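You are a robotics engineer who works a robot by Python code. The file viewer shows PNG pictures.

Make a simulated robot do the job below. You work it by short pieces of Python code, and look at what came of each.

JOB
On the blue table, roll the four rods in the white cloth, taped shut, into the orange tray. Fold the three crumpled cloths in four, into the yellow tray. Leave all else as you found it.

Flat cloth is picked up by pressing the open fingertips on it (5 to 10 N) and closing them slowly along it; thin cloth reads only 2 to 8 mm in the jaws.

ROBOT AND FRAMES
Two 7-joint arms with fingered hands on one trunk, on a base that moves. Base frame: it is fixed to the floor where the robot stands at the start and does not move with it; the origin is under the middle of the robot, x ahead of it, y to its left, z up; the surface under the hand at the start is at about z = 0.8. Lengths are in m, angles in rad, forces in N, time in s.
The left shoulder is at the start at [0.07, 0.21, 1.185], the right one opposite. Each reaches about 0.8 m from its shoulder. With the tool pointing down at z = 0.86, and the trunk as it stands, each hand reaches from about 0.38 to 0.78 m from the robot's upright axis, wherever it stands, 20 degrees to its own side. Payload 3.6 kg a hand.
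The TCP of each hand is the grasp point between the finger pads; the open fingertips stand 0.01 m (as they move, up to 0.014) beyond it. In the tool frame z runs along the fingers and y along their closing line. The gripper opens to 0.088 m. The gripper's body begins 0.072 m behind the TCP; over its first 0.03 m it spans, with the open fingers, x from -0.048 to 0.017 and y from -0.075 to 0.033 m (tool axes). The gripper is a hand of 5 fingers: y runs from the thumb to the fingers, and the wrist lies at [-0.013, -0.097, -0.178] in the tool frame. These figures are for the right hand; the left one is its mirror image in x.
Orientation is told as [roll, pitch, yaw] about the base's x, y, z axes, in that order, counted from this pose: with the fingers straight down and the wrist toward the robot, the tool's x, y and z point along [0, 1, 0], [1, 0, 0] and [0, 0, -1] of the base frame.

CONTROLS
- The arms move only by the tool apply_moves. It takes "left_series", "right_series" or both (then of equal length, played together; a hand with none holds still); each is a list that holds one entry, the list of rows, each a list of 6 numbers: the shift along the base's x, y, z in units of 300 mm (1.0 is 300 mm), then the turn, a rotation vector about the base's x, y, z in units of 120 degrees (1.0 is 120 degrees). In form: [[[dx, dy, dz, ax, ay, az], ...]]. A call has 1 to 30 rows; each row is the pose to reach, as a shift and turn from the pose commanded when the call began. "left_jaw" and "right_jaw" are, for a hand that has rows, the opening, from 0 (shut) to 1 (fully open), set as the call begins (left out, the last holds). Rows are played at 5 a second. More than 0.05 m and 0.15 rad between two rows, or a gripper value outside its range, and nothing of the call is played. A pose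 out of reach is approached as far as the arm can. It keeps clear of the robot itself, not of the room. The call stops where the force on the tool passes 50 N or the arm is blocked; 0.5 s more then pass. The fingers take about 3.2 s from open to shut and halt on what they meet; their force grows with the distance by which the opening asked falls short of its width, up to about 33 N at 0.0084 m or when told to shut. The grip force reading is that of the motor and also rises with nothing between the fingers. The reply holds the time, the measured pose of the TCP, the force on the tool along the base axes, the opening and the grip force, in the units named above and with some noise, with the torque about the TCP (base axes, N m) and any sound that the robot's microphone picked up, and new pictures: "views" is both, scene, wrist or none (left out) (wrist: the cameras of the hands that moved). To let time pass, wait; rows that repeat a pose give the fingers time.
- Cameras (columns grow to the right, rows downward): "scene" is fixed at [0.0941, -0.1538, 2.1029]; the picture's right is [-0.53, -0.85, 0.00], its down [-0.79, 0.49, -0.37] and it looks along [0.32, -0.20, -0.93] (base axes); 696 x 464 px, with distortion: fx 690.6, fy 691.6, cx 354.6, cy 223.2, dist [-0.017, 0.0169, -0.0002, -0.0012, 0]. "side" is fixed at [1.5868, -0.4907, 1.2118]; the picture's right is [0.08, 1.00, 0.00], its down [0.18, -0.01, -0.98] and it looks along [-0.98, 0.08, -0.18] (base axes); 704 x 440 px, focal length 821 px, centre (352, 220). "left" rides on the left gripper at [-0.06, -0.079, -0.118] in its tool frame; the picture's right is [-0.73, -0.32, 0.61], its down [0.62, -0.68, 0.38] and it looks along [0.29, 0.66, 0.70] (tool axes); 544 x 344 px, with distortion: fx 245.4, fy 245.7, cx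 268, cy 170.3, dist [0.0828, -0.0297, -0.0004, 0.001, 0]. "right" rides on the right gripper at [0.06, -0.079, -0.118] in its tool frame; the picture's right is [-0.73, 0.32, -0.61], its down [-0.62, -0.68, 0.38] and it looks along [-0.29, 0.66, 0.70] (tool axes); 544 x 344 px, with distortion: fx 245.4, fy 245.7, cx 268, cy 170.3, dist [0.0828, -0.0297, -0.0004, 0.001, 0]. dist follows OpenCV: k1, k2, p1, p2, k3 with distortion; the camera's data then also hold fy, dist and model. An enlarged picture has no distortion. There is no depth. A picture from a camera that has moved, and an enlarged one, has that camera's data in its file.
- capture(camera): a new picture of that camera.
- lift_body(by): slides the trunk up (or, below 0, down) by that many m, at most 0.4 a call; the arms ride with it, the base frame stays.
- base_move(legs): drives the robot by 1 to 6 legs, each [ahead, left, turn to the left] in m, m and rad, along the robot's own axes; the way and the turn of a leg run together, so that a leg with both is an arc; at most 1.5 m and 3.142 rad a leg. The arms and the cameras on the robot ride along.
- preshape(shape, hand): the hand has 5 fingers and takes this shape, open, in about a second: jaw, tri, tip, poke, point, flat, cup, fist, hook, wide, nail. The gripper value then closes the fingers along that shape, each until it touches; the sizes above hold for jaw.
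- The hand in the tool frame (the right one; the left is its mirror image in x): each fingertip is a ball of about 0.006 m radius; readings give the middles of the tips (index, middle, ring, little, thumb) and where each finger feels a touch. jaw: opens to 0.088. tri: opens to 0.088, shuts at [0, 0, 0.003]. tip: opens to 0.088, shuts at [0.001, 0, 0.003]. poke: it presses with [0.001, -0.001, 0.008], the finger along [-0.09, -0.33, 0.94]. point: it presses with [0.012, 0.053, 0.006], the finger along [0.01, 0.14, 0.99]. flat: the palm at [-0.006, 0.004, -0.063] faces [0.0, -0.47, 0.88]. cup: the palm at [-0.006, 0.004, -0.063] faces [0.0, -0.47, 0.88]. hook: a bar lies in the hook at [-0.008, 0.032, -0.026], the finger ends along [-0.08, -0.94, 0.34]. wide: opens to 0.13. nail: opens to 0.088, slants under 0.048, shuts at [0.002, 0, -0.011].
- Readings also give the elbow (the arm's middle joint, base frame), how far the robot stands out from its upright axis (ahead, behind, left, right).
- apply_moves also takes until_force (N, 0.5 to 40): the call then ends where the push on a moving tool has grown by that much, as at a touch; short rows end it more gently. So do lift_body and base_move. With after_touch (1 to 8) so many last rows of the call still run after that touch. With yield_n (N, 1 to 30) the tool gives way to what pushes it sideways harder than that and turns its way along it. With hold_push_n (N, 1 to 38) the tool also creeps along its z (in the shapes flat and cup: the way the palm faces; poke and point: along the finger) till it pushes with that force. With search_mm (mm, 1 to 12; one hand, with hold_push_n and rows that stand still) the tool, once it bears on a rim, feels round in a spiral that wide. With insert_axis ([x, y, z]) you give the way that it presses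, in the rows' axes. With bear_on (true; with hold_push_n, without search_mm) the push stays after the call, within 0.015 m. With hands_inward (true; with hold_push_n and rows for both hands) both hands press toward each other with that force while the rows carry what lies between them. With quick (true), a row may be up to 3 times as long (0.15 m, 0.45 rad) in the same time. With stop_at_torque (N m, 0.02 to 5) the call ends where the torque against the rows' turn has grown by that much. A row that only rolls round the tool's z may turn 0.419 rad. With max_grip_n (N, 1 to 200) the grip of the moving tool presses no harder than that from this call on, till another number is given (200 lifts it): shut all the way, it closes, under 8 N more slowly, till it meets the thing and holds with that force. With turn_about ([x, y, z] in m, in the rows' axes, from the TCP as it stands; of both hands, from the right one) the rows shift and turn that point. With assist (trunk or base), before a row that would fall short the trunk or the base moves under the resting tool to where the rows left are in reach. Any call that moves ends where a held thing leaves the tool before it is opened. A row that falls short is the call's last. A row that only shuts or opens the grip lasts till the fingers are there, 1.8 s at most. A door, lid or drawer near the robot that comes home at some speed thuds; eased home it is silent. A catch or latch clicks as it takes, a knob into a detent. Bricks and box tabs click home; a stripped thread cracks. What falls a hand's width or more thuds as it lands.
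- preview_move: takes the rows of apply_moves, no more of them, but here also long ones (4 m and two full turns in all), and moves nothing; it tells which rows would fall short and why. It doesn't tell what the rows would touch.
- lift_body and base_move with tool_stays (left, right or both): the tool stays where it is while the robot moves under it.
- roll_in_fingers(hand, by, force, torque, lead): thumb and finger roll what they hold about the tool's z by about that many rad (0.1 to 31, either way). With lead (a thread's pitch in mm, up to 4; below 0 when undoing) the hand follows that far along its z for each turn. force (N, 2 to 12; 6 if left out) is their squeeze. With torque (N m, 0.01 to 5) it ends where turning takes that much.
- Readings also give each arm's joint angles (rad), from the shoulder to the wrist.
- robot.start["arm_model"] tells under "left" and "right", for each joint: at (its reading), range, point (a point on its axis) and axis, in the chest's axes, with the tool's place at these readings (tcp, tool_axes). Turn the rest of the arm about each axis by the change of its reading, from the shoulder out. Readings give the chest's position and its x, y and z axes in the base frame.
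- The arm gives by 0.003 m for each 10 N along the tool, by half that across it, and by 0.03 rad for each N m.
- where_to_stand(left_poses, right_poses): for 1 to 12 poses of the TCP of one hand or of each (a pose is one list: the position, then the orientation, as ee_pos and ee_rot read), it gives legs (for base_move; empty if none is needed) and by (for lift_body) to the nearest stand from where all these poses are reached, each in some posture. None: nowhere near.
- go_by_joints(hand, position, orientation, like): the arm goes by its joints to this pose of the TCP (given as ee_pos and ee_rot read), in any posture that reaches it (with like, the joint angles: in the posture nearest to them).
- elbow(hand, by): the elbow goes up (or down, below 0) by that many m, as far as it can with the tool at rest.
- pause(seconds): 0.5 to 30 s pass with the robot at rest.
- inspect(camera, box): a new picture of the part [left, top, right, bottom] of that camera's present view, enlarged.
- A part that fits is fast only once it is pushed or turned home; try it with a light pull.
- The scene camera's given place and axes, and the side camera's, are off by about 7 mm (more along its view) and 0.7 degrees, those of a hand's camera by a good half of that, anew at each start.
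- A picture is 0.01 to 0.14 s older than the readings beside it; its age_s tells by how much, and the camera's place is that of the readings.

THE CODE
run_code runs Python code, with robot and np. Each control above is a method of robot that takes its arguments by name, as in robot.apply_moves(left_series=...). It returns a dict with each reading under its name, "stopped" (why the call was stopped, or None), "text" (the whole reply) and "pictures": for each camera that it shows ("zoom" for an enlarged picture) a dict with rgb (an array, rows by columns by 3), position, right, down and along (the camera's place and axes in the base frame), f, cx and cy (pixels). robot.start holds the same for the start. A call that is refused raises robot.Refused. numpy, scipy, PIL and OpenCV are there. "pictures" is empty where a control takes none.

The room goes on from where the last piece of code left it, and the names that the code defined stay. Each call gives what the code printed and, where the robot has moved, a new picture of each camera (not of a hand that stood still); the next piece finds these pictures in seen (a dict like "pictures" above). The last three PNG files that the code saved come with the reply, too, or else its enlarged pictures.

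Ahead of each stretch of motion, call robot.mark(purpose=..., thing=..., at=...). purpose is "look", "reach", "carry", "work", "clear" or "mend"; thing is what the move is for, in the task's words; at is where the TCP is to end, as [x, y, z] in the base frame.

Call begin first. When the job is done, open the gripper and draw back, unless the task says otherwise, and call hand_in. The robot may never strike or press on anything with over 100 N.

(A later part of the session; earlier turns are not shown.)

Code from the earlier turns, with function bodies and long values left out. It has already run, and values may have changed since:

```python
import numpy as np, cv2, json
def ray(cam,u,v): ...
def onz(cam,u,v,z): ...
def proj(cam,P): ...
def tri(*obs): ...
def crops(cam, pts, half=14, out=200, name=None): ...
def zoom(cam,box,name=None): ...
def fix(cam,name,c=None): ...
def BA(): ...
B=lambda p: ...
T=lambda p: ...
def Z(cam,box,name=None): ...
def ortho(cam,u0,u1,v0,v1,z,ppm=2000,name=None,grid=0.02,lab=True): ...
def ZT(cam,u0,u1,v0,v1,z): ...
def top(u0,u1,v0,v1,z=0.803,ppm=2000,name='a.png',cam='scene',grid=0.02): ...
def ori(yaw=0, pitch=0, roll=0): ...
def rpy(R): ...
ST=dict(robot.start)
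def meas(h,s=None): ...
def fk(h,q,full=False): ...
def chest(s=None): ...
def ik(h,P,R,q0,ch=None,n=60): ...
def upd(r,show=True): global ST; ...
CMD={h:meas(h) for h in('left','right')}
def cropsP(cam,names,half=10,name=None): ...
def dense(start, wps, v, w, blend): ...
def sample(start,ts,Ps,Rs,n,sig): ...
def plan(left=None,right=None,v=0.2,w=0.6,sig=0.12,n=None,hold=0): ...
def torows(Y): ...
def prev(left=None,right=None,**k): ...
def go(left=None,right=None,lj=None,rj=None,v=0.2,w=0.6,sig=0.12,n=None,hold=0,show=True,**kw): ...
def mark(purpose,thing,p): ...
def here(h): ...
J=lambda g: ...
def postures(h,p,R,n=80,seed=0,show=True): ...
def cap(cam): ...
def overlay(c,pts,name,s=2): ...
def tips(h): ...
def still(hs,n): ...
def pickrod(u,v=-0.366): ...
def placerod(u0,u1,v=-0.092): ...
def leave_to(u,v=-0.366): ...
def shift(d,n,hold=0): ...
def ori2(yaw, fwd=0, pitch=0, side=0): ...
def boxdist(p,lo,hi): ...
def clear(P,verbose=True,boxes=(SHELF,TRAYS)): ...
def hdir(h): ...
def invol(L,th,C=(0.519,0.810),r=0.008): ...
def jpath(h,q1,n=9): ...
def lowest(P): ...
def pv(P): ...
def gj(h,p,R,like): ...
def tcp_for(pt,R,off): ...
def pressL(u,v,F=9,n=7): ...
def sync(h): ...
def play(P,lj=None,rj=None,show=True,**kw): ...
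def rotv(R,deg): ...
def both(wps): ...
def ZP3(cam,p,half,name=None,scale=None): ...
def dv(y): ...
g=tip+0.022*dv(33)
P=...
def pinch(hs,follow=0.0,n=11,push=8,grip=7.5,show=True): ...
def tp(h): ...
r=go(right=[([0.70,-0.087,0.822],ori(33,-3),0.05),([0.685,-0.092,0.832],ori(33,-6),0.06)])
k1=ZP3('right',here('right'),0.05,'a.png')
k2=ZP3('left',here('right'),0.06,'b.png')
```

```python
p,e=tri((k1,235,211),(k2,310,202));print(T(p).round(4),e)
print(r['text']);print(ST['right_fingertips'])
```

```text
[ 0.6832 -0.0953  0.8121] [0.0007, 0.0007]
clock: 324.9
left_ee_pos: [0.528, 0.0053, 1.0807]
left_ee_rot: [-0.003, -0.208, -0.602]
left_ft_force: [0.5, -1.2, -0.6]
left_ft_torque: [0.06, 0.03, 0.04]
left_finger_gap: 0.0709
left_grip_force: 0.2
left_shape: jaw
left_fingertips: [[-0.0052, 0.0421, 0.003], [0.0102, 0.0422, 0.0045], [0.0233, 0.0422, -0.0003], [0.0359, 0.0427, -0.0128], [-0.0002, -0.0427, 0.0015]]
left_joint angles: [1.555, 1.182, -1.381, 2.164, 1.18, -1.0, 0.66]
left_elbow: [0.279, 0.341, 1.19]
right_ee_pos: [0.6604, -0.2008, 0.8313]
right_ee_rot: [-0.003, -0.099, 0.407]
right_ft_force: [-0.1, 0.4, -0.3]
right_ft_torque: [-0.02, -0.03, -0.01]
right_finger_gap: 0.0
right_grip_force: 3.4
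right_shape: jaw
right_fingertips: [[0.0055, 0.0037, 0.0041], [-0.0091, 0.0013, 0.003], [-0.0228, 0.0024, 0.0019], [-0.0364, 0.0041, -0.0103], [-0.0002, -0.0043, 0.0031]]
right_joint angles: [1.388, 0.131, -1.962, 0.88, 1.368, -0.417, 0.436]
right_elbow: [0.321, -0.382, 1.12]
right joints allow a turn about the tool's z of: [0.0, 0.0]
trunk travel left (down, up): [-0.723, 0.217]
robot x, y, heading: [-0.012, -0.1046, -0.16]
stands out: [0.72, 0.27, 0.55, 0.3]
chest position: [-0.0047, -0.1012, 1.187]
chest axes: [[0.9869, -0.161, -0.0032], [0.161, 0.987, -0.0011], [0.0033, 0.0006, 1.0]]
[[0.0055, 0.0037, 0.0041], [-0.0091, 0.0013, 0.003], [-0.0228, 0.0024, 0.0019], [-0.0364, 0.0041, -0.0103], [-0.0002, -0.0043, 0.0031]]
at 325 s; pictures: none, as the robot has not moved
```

```python
def cop(h,r,t0=None):
    p,R=meas(h);F=np.array(r[h+'_ft_force']);M=np.array(r[h+'_ft_torque'])
    if t0 is not None: F=F-t0[0];M=M-t0[1]
    f=R.T@F;m=R.T@M
    # contact at z=+0.009 in tool: m = c x f
    y=(m[0]+0.009*f[1])/f[2]; x=(0.009*f[0]-m[1])/f[2]
    return np.round([x,y],4),f.round(1),m.round(3)
def zero(h): return (np.array(ST[h+'_ft_force']),np.array(ST[h+'_ft_torque']))
tip=np.array([0.684,-0.096,0.8]); g=tip+0.031*dv(33)
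mark('mend','red cloth',g+[0,0,0.011])
r=go(right=[(g+[0,0,0.03],ori(33,-2),0.025),(g+[0,0,0.0125],ori(33,0.5),0.04)],rj=J(0.04),show=True)
z0=zero('right')
r=play(still(['right'],3),hold_push_n=8)
print(cop('right',r,z0),ST['right_fingertips']);print(tp('right'))
k1=ZP3('right',here('right'),0.05,'a.png');k2=ZP3('left',here('right'),0.06,'b.png')
```

```text
t=327.3 stop=None
  l [0.5203 0.0904 1.0806] ypr [-25.2 -11.9  -0.2] F [ 0.  -0.8 -1. ] gap 0.0709 grip 0.1
  r [ 0.7091 -0.08    0.828 ] ypr [32.9 -1.9 -0.2] F [-0.3 -0.   0.3] gap 0.0382 grip 0.1
   ['right hand out of reach, approached as far as the arm can: row 8 (row 8: the arm is stretched; short by 0.008 m and 0.017 rad)']
t=328.0 stop=None
  l [0.5202 0.0906 1.0806] ypr [-25.2 -11.9  -0.2] F [ 0.3 -0.7 -0.6] gap 0.0709 grip 0.0
  r [ 0.7081 -0.0797  0.8252] ypr [32.9 -2.  -0.2] F [-0.1 -0.2  0.5] gap 0.0382 grip 0.0
   ['right hand out of reach, approached as far as the arm can: row 1 (row 1: the arm is stretched; short by 0.0 m and 0.0 rad)']
(array([ 0.1017, -0.0782]), array([-0.3,  0.1, -0.2]), array([ 0.014,  0.018, -0.009])) [[0.0047, 0.026, 0.0027], [-0.0088, 0.0258, 0.0027], [-0.0224, 0.0268, -0.0002], [-0.0364, 0.0278, -0.01], [0.0002, -0.0264, 0.0025]]
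[[ 0.7275 -0.0616  0.8234]
 [ 0.7346 -0.073   0.8234]
 [ 0.7428 -0.0839  0.8264]
 [ 0.7509 -0.0953  0.8363]
 [ 0.6859 -0.0938  0.8218]]
at 328 s; pictures: scene, right, side, a.png, b.png
```

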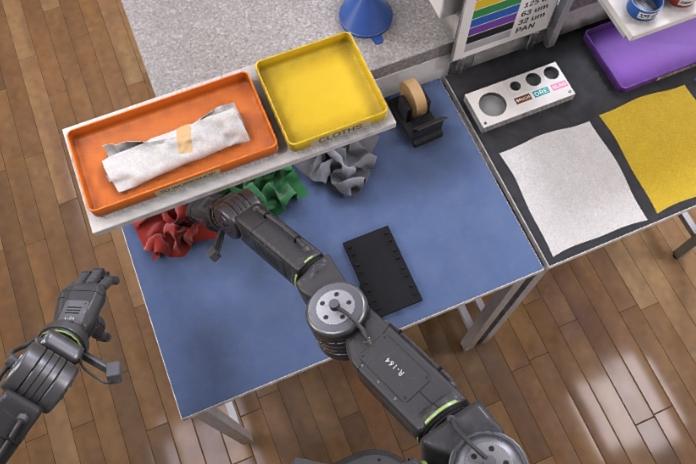

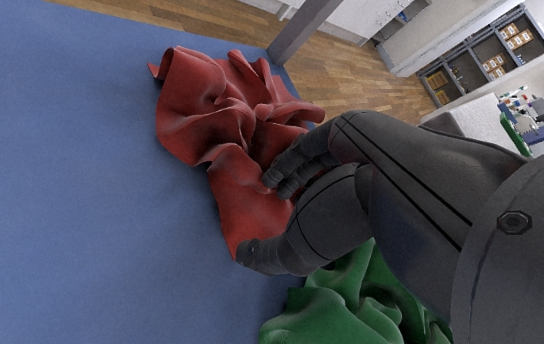

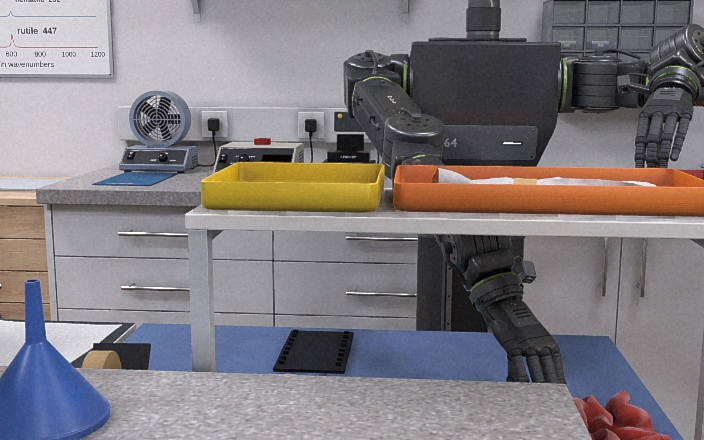

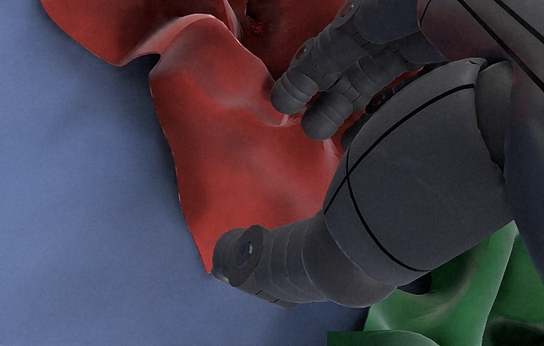

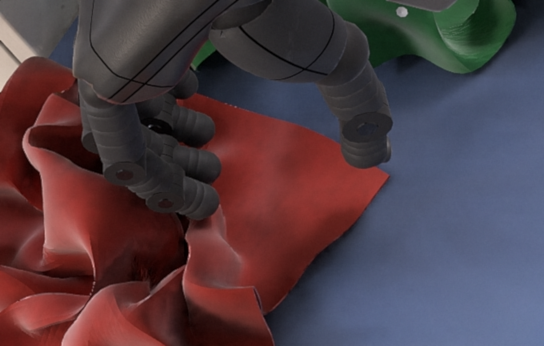

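```python
r=upd(robot.lift_body(by=-0.08,tool_stays='right'));sync('left');sync('right')
print(r['right_joint angles'],r['chest position'])
r=go(right=[(g+[0,0,0.0125],ori(33,0.5),0.04)],show=True)
z0=zero('right')
r=play(still(['right'],3),hold_push_n=8)
print(cop('right',r,z0),ST['right_fingertips']);print(tp('right'))
k1=ZP3('right',here('right'),0.05,'a.png');k2=ZP3('left',here('right'),0.06,'b.png')
```

```text
t=330.5 stop=None
  l [0.52   0.0906 1.0013] ypr [-25.2 -11.9  -0.2] F [-0.  -1.2  0.5] gap 0.0709 grip 0.1
  r [ 0.7082 -0.0802  0.8266] ypr [32.9 -1.9 -0.2] F [-0.2  0.4 -0.2] gap 0.0382 grip 0.1
[1.459, 0.049, -1.801, 0.709, 1.581, -0.654, 0.141] [-0.0048, -0.1013, 1.1092]
t=331.8 stop=None
  l [0.5198 0.0906 1.001 ] ypr [-25.2 -11.9  -0.2] F [-0.  -1.1  0.6] gap 0.0709 grip 0.1
  r [ 0.7105 -0.0796  0.8122] ypr [32.8  0.1 -0. ] F [-0.2 -0.   0.7] gap 0.0382 grip 0.2
t=333.0 stop=None
  l [0.5191 0.0905 1.0012] ypr [-25.2 -11.9  -0.2] F [ 0.3 -0.8  0.6] gap 0.0709 grip 0.0
  r [ 0.7102 -0.079   0.8106] ypr [32.8  0.1  0.1] F [ 0.2 -1.8 10.4] gap 0.0394 grip 0.1
(array([0.002 , 0.0255]), array([-1.7, -0.6, -9.7]), array([-0.242,  0.004,  0.05 ])) [[0.0045, 0.0246, 0.003], [-0.0088, 0.0258, 0.0027], [-0.0224, 0.0268, -0.0002], [-0.0364, 0.0278, -0.01], [0.0002, -0.0264, 0.0025]]
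[[ 0.7285 -0.0619  0.8076]
 [ 0.7367 -0.0725  0.8078]
 [ 0.7449 -0.0833  0.8107]
 [ 0.7534 -0.0946  0.8205]
 [ 0.6879 -0.0932  0.8082]]
at 333 s; pictures: scene, right, left, side, a.png, b.png
```

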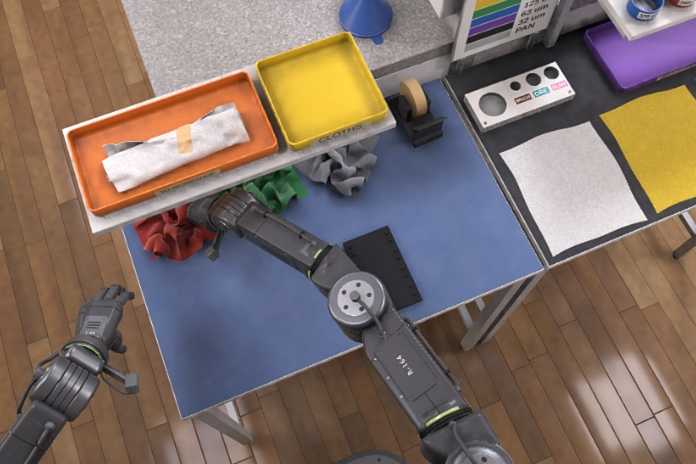

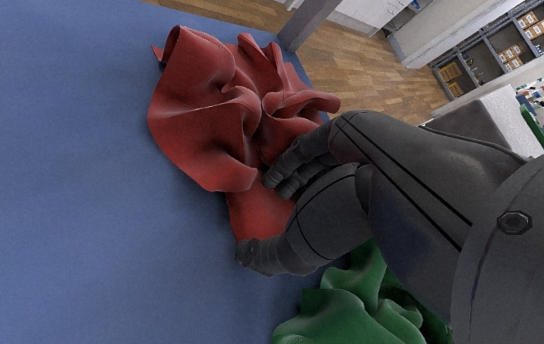

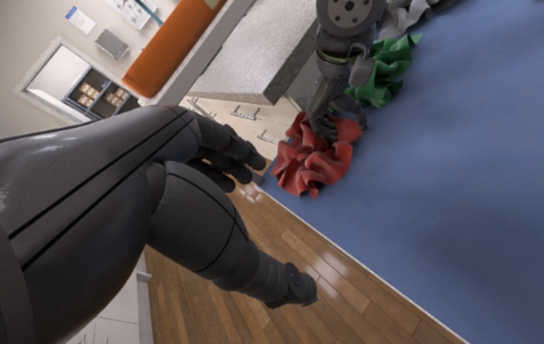

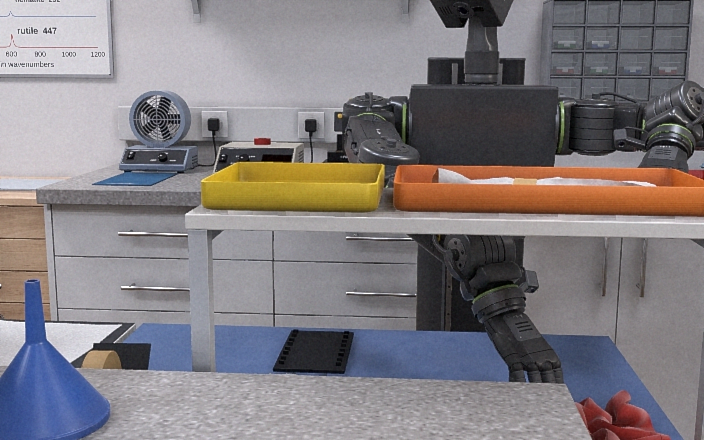

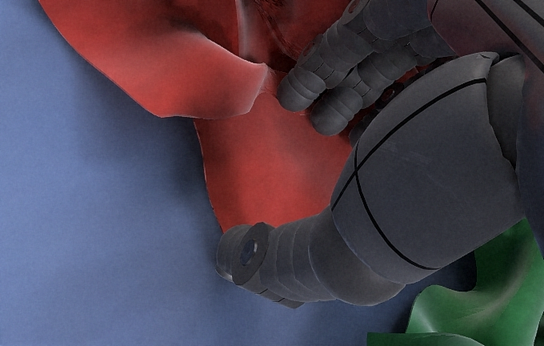

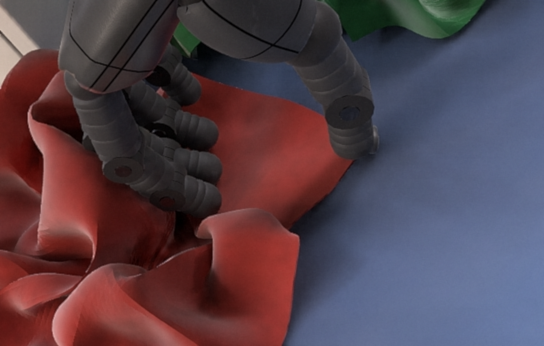

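```python
def tilt(h,deg,n=3):   # deg>0: lowers the thumb
    x=CMD[h][1][:,0].copy();x[2]=0;x/=np.linalg.norm(x)
    Y=np.zeros((n,6));Y[:,3:]=-x*np.radians(deg);return Y
r=play({'right':tilt('right',1.0,2)},hold_push_n=8)
print(cop('right',r,z0));print(tp('right'))
r=play(still(['right'],11),rj=0,hold_push_n=8,max_grip_n=7.5)
print(cop('right',r,z0));print(tp('right'))
k1=ZP3('right',here('right'),0.05,'a.png');k2=ZP3('left',here('right'),0.06,'b.png')
```

```text
t=333.8 stop=None
  l [0.5194 0.0904 1.0011] ypr [-25.2 -11.9  -0.2] F [ 0.3 -1.   0.6] gap 0.0709 grip 0.1
  r [ 0.7102 -0.079   0.8104] ypr [32.7 -0.8 -0. ] F [-0.  -2.3  7.4] gap 0.0394 grip 0.1
   ['right_touch: [-, -, -, -, [0.0039, -0.0291, 0.0096]]']
(array([0.0013, 0.0154]), array([-2. , -1. , -6.7]), array([-0.095, -0.009,  0.07 ]))
[[ 0.7287 -0.0617  0.8063]
 [ 0.7367 -0.0725  0.8081]
 [ 0.7449 -0.0834  0.811 ]
 [ 0.7532 -0.0947  0.8208]
 [ 0.688  -0.0931  0.8075]]
t=338.7 stop=None
  l [0.5193 0.0904 1.0008] ypr [-25.2 -11.9  -0.2] F [-0.2 -0.8 -0.5] gap 0.0709 grip 0.1
  r [ 0.7094 -0.0784  0.8102] ypr [32.8 -0.7 -0.1] F [-1.4 -1.5  9.1] gap 0.0000 grip 7.6
(array([-0.0002, -0.005 ]), array([-0.7, -1.7, -8.4]), array([ 0.058, -0.007, -0.02 ]))
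[[ 0.7211 -0.0652  0.8069]
 [ 0.7145 -0.0859  0.8077]
 [ 0.7268 -0.0962  0.8109]
 [ 0.7338 -0.1052  0.8202]
 [ 0.7084 -0.0765  0.8081]]
at 339 s; pictures: scene, right, side, a.png, b.png
```

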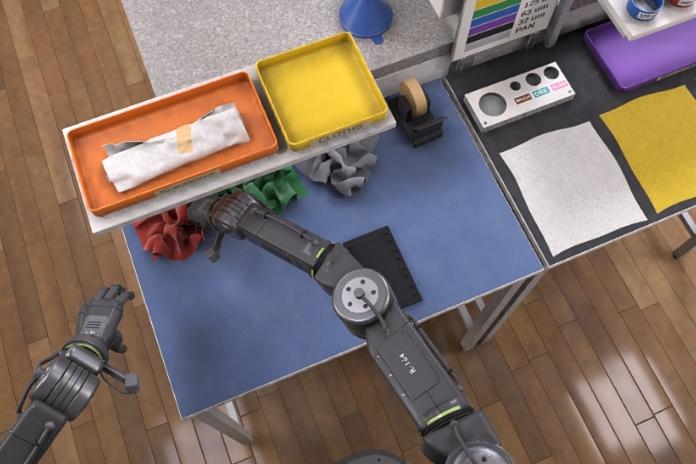

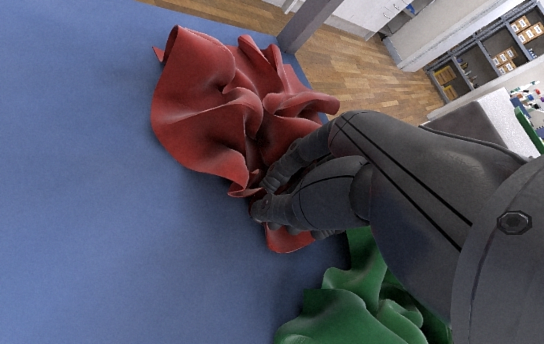

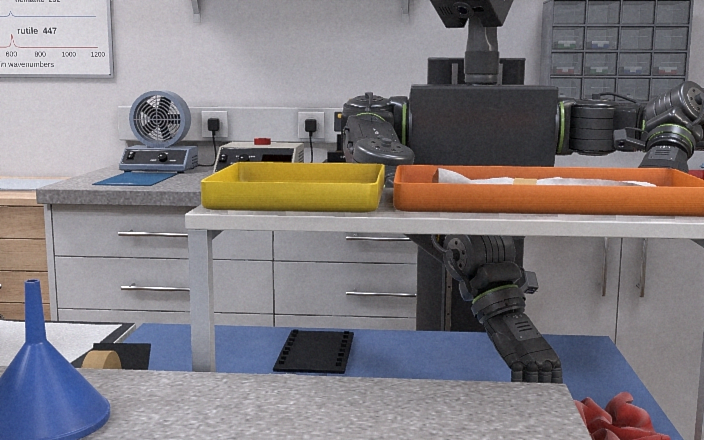

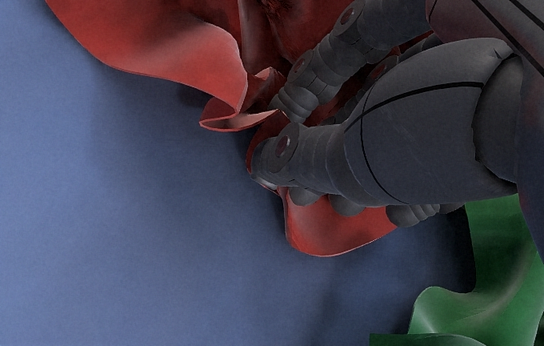

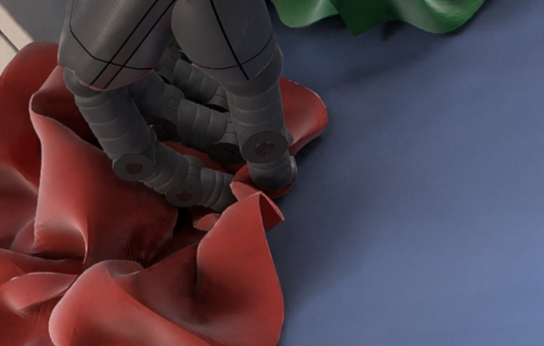

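```python
mark('work','red cloth',[0.62,-0.11,0.85])
r=go(right=[([0.708,-0.079,0.824],ori(33,-2),0.04),([0.62,-0.11,0.85],ori(33,-6),0.10)])
print(ST['right_fingertips'])
k1=ZP3('right',here('right'),0.06,'a.png');k2=ZP3('left',here('right')+[0.05,0.03,-0.02],0.12,'b.png')
```

```text
t=341.6 stop=None
  l [0.52   0.0903 1.0004] ypr [-25.2 -11.9  -0.2] F [-0.5 -0.8 -0.3] gap 0.0709 grip 0.1
  r [ 0.6206 -0.1112  0.8496] ypr [32.9 -6.   0. ] F [-0.1  0.5  0. ] gap 0.0000 grip 7.4
[[0.0048, 0.0183, 0.0028], [-0.0088, -0.0016, 0.0032], [-0.0239, 0.0045, -0.0002], [-0.0366, 0.0046, -0.0104], [0.0041, 0.0052, 0.0011]]
at 342 s; pictures: scene, right, side, a.png, b.png
```

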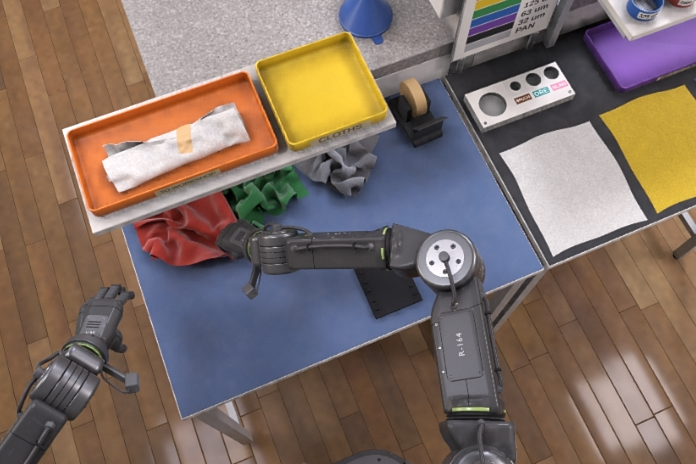

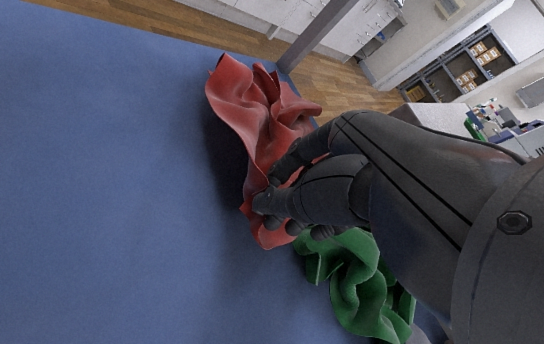

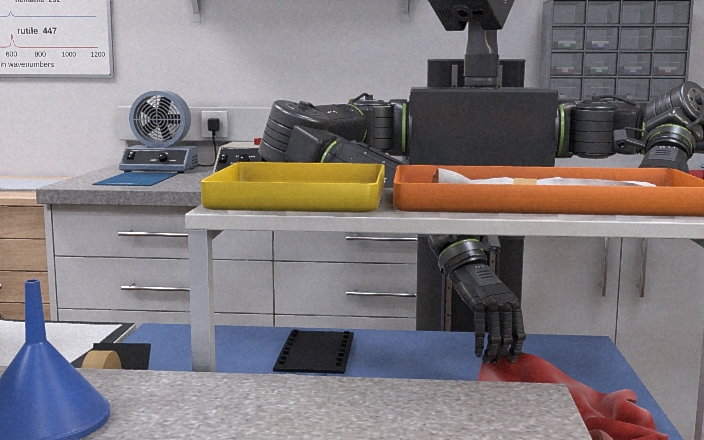

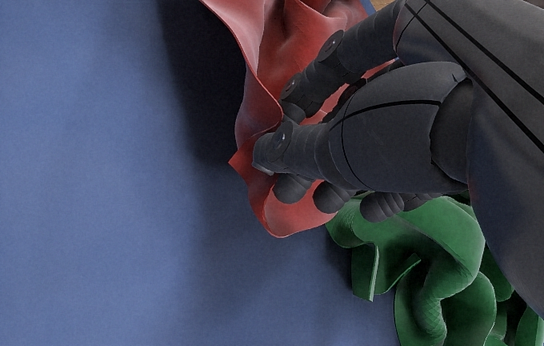

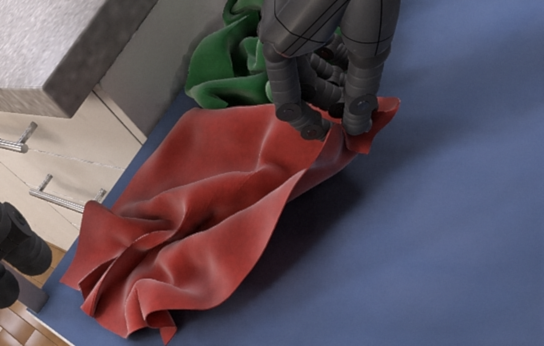

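```python
mark('work','red cloth',[0.48,-0.21,0.85])
r=go(right=[([0.48,-0.21,0.855],ori(30,-8),0.12)])
k1=ZP3('right',here('right')+[0.12,0.12,-0.04],0.14,'a.png');k2=ZP3('left',[0.63,-0.05,0.81],0.14,'b.png');top(0.38,0.82,-0.35,0.1,0.805,2000,'c.png');
```

```text
t=343.8 stop=None
  l [0.52   0.0898 1.0005] ypr [-25.2 -11.9  -0.2] F [-0.7 -0.9  0.1] gap 0.0709 grip 0.1
  r [ 0.4796 -0.2103  0.8553] ypr [29.9 -7.9  0.1] F [-0.2  0.8  0.1] gap 0.0000 grip 7.2
at 344 s; pictures: scene, right, side, a.png, b.png, c.png
```

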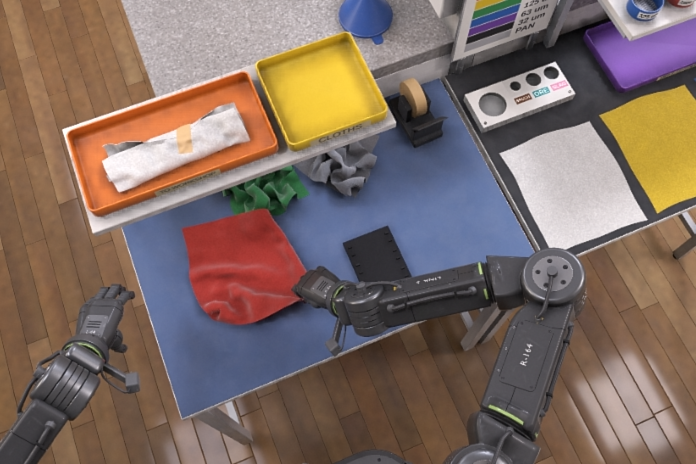

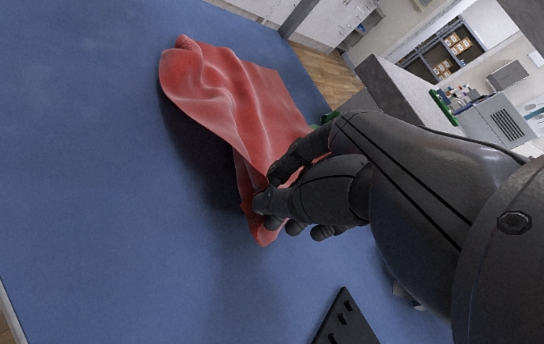

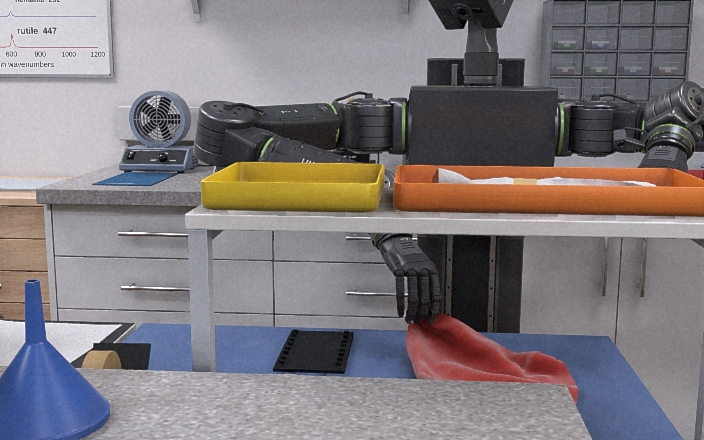

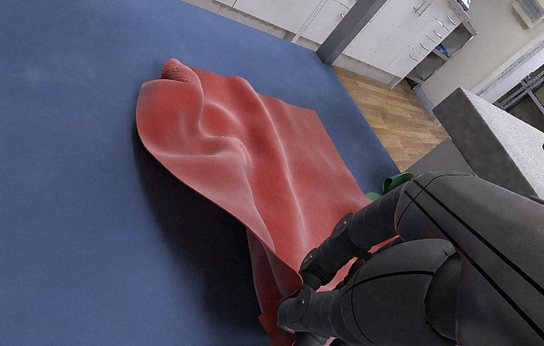

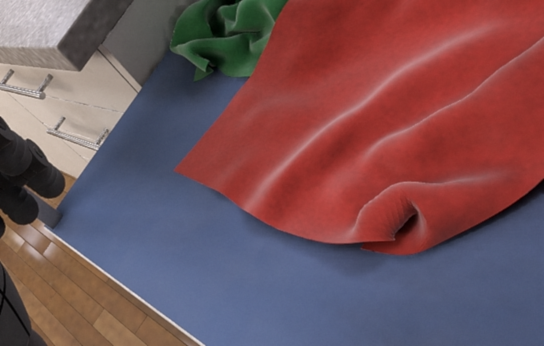

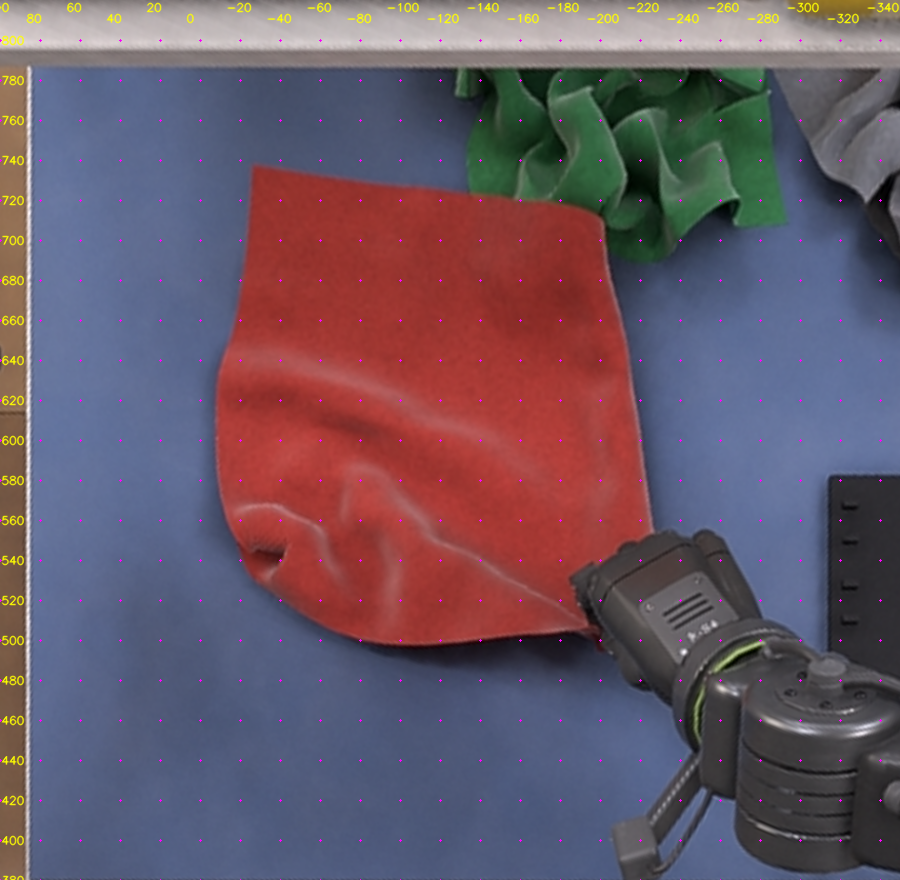

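```python
k1=ZP3('scene',[0.55,-0.04,0.81],0.05,'a.png');k2=ZP3('left',[0.55,-0.04,0.81],0.05,'b.png');k3=ZP3('left',[0.68,-0.17,0.82],0.1,'c.png')
```

```text
at 344 s; pictures: a.png, b.png, c.png
```

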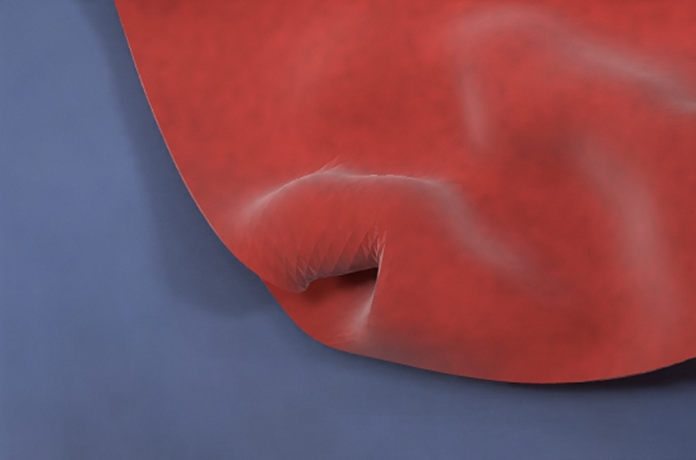

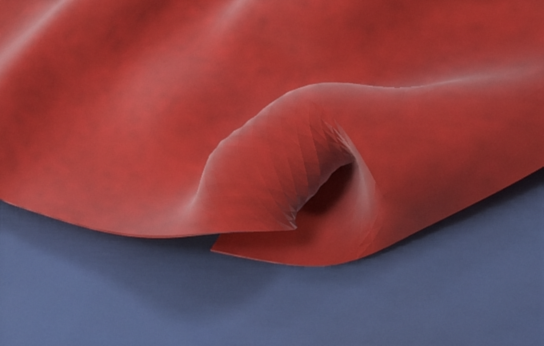

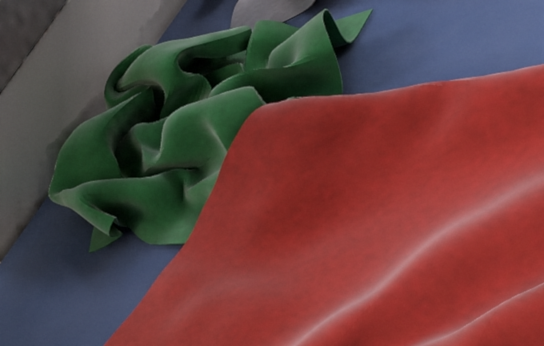

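```python
k4=ZP3('right',[0.54,-0.05,0.81],0.06,'a.png');k5=ZP3('scene',[0.70,-0.19,0.82],0.06,'b.png');k6=ZP3('side',[0.56,-0.12,0.83],0.08,'c.png')
```

```text
at 344 s; pictures: a.png, b.png, c.png
```

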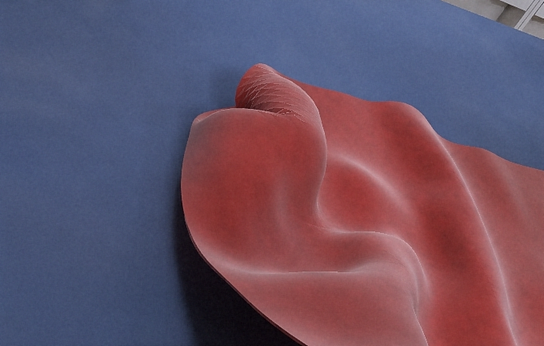

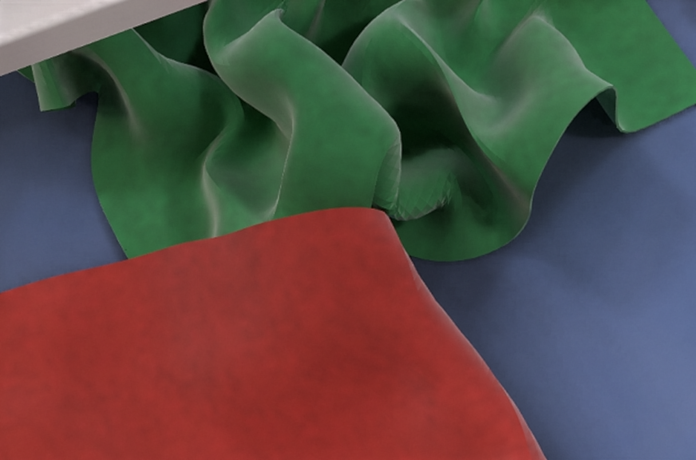

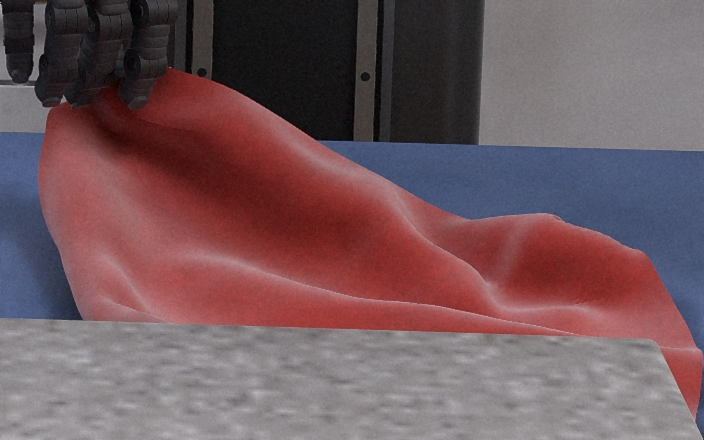

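```python
for x,y in [(212,251),(270,262),(330,265),(380,252),(460,212),(543,168)]: print('L',x,y,T(onz(k2,x,y,0.802)).round(4))
for x,y in [(262,277),(300,328),(335,349),(420,369),(520,382),(620,378),(695,358)]: print('S',x,y,T(onz(k1,x,y,0.802)).round(4))
for ob in [[(k1,303,290),(k2,295,228)],[(k1,380,262),(k2,352,160)],[(k1,335,349),(k2,335,265),(k4,200,116)]]:
    p,e=tri(*ob);print(T(p).round(4),e)
print(ST['left_fingertips'],ST['left_joint angles'])
```

```text
L 212 251 [ 0.5574 -0.0187  0.802 ]
L 270 262 [ 0.5449 -0.021   0.802 ]
L 330 265 [ 0.5338 -0.0251  0.802 ]
L 380 252 [ 0.5267 -0.0318  0.802 ]
L 460 212 [ 0.5178 -0.0463  0.802 ]
L 543 168 [ 0.5093 -0.0611  0.802 ]
S 262 277 [ 0.551  -0.0184  0.802 ]
S 300 328 [ 0.5372 -0.0224  0.802 ]
S 335 349 [ 0.5299 -0.0278  0.802 ]
S 420 369 [ 0.5188 -0.0431  0.802 ]
S 520 382 [ 0.5079 -0.0619  0.802 ]
S 620 378 [ 0.5004 -0.0818  0.802 ]
S 695 358 [ 0.4984 -0.098   0.802 ]
[ 0.5404 -0.0268  0.8125] [0.001, 0.001]
[ 0.5373 -0.0445  0.8171] [0.0022, 0.0022]
[ 0.5308 -0.0262  0.8042] [0.0023, 0.0019, 0.0007]
[[-0.0052, 0.0421, 0.003], [0.0102, 0.0422, 0.0045], [0.0233, 0.0422, -0.0003], [0.0359, 0.0427, -0.0128], [-0.0002, -0.0427, 0.0015]] [1.552, 1.18, -1.379, 2.161, 1.18, -0.998, 0.656]
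at 344 s; pictures: none, as the robot has not moved
```

```python
th_=np.array([0.5185,-0.0555,0.8]); gl=th_+0.026*dv(-33)
P=plan(left=[([0.53,0.0,0.90],ori(-30,-6)),(gl+[0,0,0.032],ori(-33,-1),0.12)],right=[([0.48,-0.21,0.855],ori(30,-8))])
pv(P)
mark('reach','red cloth',gl+[0,0,0.011])
r=play({'left':P['left']},lj=J(0.04))
print(ST['left_fingertips']);print(tp('left'))
k1=ZP3('left',gl+[0,0,0.01],0.06,'a.png');k2=ZP3('right',gl+[0,0,0.01],0.06,'b.png')
```

```text
['every row is in reach'] 10
left shelf clearance (np.float64(0.075), 0, 5) ik err 0.0002 q [ 1.33  0.59 -1.58  1.82  0.87 -0.98  0.82] elbow [0.3403 0.2591 1.04  ]
right shelf clearance (np.float64(0.184), 9, 3) ik err 0.0001 q [ 1.61  0.94 -1.95  2.22  0.63 -0.82  1.18] elbow [ 0.2813 -0.5416  1.1059]
hands apart 0.081 9
left table clearance (np.float64(0.028), 9, 5)
right table clearance (np.float64(0.055), 0, 5)
t=347.2 stop=None
  l [ 0.5408 -0.0698  0.8316] ypr [-32.9  -0.9   0.1] F [-0.4 -0.9 -0.9] gap 0.0401 grip 0.1
  r [ 0.4797 -0.2107  0.8552] ypr [29.9 -7.8  0.1] F [0.1 0.8 0. ] gap 0.0000 grip 7.7
[[-0.0058, 0.0264, 0.0024], [0.0101, 0.0256, 0.0035], [0.0234, 0.0266, 0.0001], [0.0356, 0.0282, -0.0102], [-0.0002, -0.0266, 0.0036]]
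[[ 0.5599 -0.0891  0.8296]
 [ 0.5678 -0.0753  0.8285]
 [ 0.5759 -0.0646  0.832 ]
 [ 0.5837 -0.0552  0.8423]
 [ 0.5184 -0.0556  0.8276]]
at 347 s; pictures: scene, left, side, a.png, b.png
```

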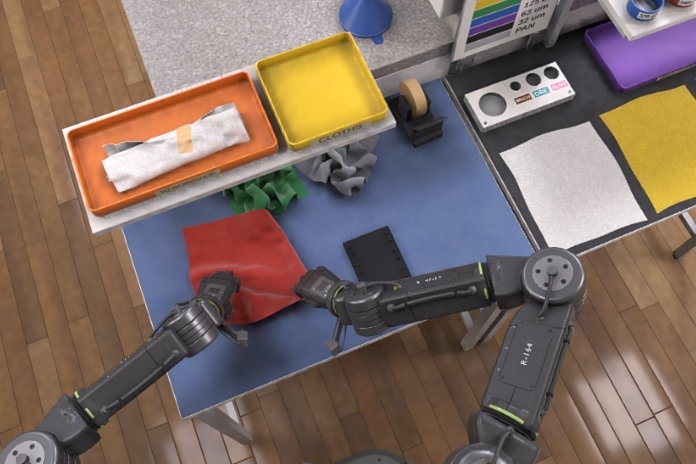

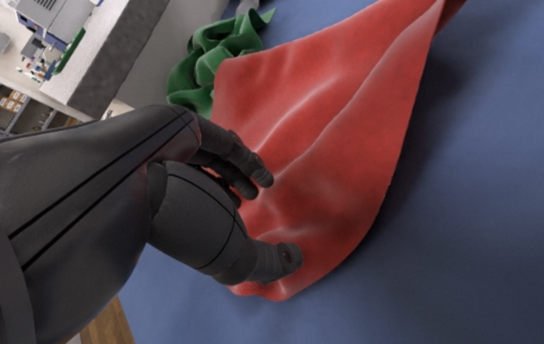

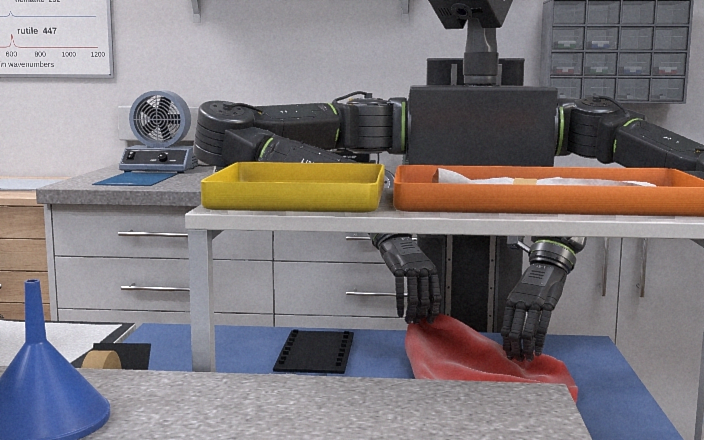

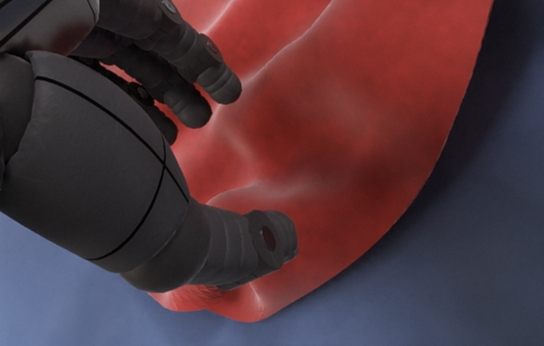

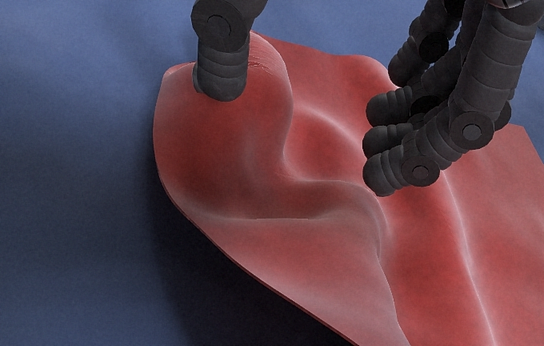

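```python
def press_close(hs,push=8,grip=7.5,lim=0.017,close=True):
    z={h:zero(h) for h in hs}
    r=play(still(hs,3),hold_push_n=push,show=False)
    c={h:cop(h,r,z[h]) for h in hs};print('cop',c,[r.get(h+'_touch') for h in hs])
    for it in range(2):
        if all(abs(c[h][0][1])<lim for h in hs): break
        r=play({h:tilt(h,(0.7*np.sign(c[h][0][1]) if abs(c[h][0][1])>=lim else 0),2) for h in hs},hold_push_n=push,show=False)
        c={h:cop(h,r,z[h]) for h in hs};print('cop',c,[r.get(h+'_touch') for h in hs])
    if close:
        kw={('lj' if h=='left' else 'rj'):0 for h in hs}
        r=play(still(hs,10),hold_push_n=push,max_grip_n=grip,**kw)
        for h in hs: print(h,ST[h+'_fingertips'])
    return r
go(left=[(gl+[-0.001,0,0.0125],ori(-33,0.9,3),0.05)],show=False)
r=press_close(['left'])
k1=ZP3('left',gl+[0,0,0.01],0.06,'a.png');k2=ZP3('right',gl+[0,0,0.01],0.06,'b.png')
```

```text
cop {'left': (array([0.0063, 0.0284]), array([ 0.1, -0.5, -9.1]), array([-0.254,  0.058, -0.075]))} [[[-0.008, 0.0269, 0.0098], None, None, None, None]]
cop {'left': (array([0.0104, 0.0294]), array([ 0.5, -1. , -8. ]), array([-0.226,  0.088, -0.093]))} [None]
cop {'left': (array([0.0007, 0.0209]), array([ 1.3, -1.6, -6.4]), array([-0.119,  0.016, -0.047]))} [None]
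t=355.0 stop=None
  l [ 0.5406 -0.0713  0.8099] ypr [-33.   -1.    3.2] F [ 3.6 -3.5  7.8] gap 0.0085 grip 7.4
  r [ 0.4793 -0.2108  0.8548] ypr [29.9 -7.9  0.1] F [0.  0.6 0.1] gap 0.0000 grip 7.4
   ['left_touch: [[-0.0081, 0.0188, 0.0101], -, -, -, -]']
left [[-0.0041, 0.0183, 0.0026], [0.0092, -0.0028, 0.003], [0.024, 0.0004, 0.0014], [0.036, 0.0027, -0.0091], [-0.0023, -0.0065, 0.0003]]
at 355 s; pictures: scene, left, side, a.png, b.png
```

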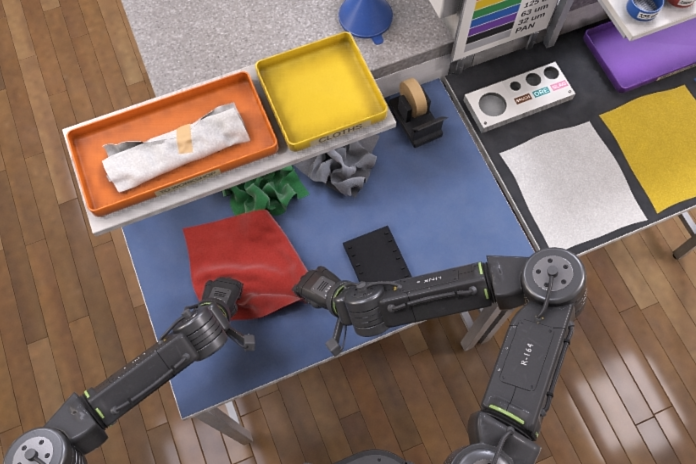

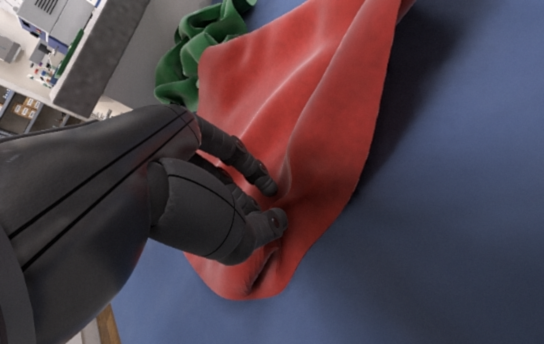

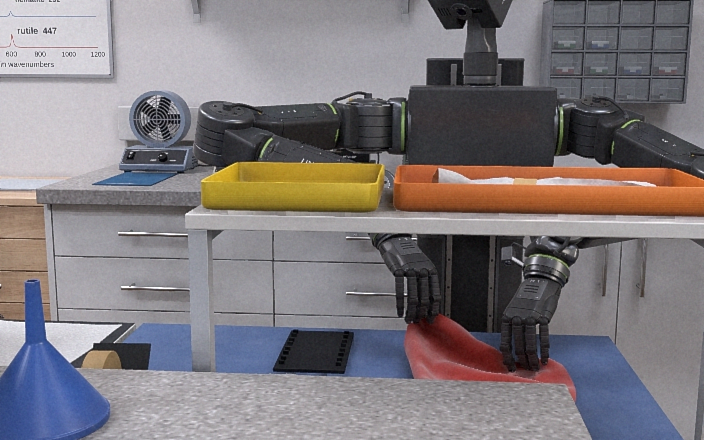

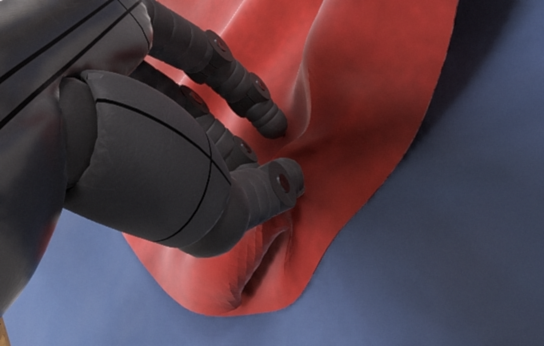

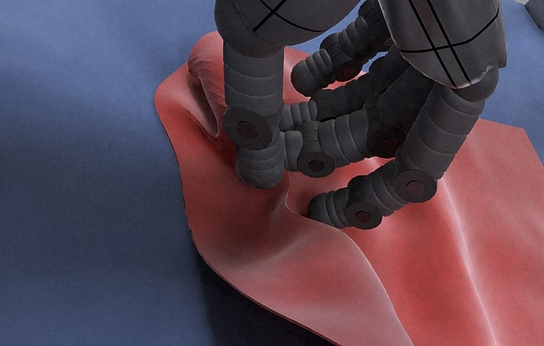

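```python
mark('mend','red cloth',here('left'))
Y=tilt('left',4.5,7);Y[0,3:]*=0.5;Y[:,:3]=np.outer([0,0,.25,.5,.75,1,1],hdir('left')*0.005)
r=play({'left':Y},lj=0,hold_push_n=6,max_grip_n=12)
print(ST['left_fingertips'])
k1=ZP3('left',gl+[0,0,0.01],0.06,'a.png');k2=ZP3('right',gl+[0,0,0.01],0.06,'b.png')
```

```text
t=356.6 stop=None
  l [ 0.5427 -0.0719  0.8087] ypr [-33.1  -4.8   3.3] F [-3.   0.7  5.1] gap 0.0043 grip 11.4
  r [ 0.4789 -0.2103  0.8551] ypr [29.9 -7.9  0.1] F [-0.1  0.6  0. ] gap 0.0000 grip 8.2
[[-0.0043, 0.0103, 0.0016], [0.0088, -0.0047, 0.003], [0.0233, -0.0006, 0.0015], [0.0366, 0.0014, -0.0094], [-0.0029, -0.0016, 0.0]]
at 357 s; pictures: scene, left, side, a.png, b.png
```

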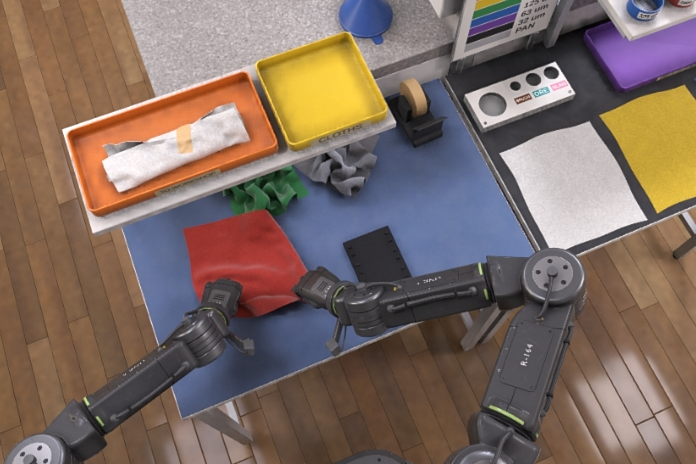

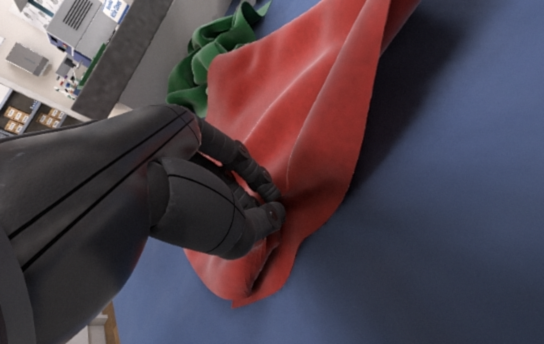

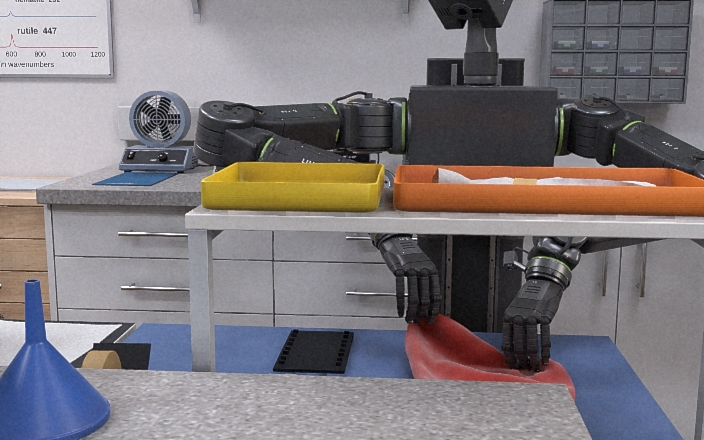

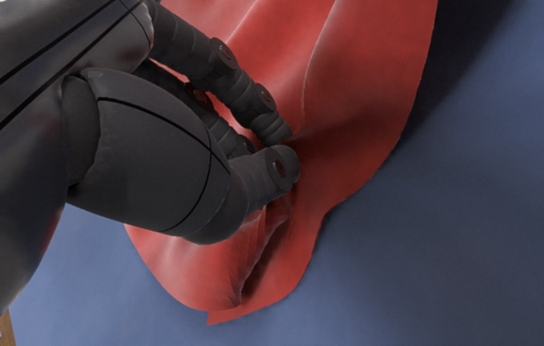

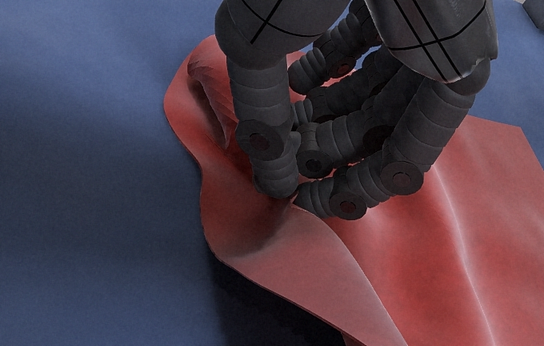

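```python
mark('work','red cloth',[0.52,-0.06,0.86])
r=go(left=[([0.542,-0.072,0.825],ori(-33,-5,2),0.04),([0.525,-0.06,0.86],ori(-32,-6,0),0.08)])
print(ST['left_fingertips'])
k1=ZP3('left',here('left')+[0,0,-0.01],0.07,'a.png');k2=ZP3('right',here('left')+[0,0,-0.01],0.08,'b.png')
```

```text
t=358.5 stop=None
  l [ 0.5259 -0.0603  0.8598] ypr [-32.2  -5.8   0.3] F [-0.3 -0.9 -1. ] gap 0.0037 grip 12.1
  r [ 0.4796 -0.2105  0.8548] ypr [29.9 -7.8  0.1] F [-0.2  0.3 -0.3] gap 0.0000 grip 7.5
[[-0.0043, 0.0103, 0.0016], [0.0085, -0.0033, 0.0019], [0.0233, -0.0006, 0.0015], [0.0366, 0.0014, -0.0094], [-0.0032, -0.001, -0.0009]]
at 359 s; pictures: scene, left, side, a.png, b.png
```

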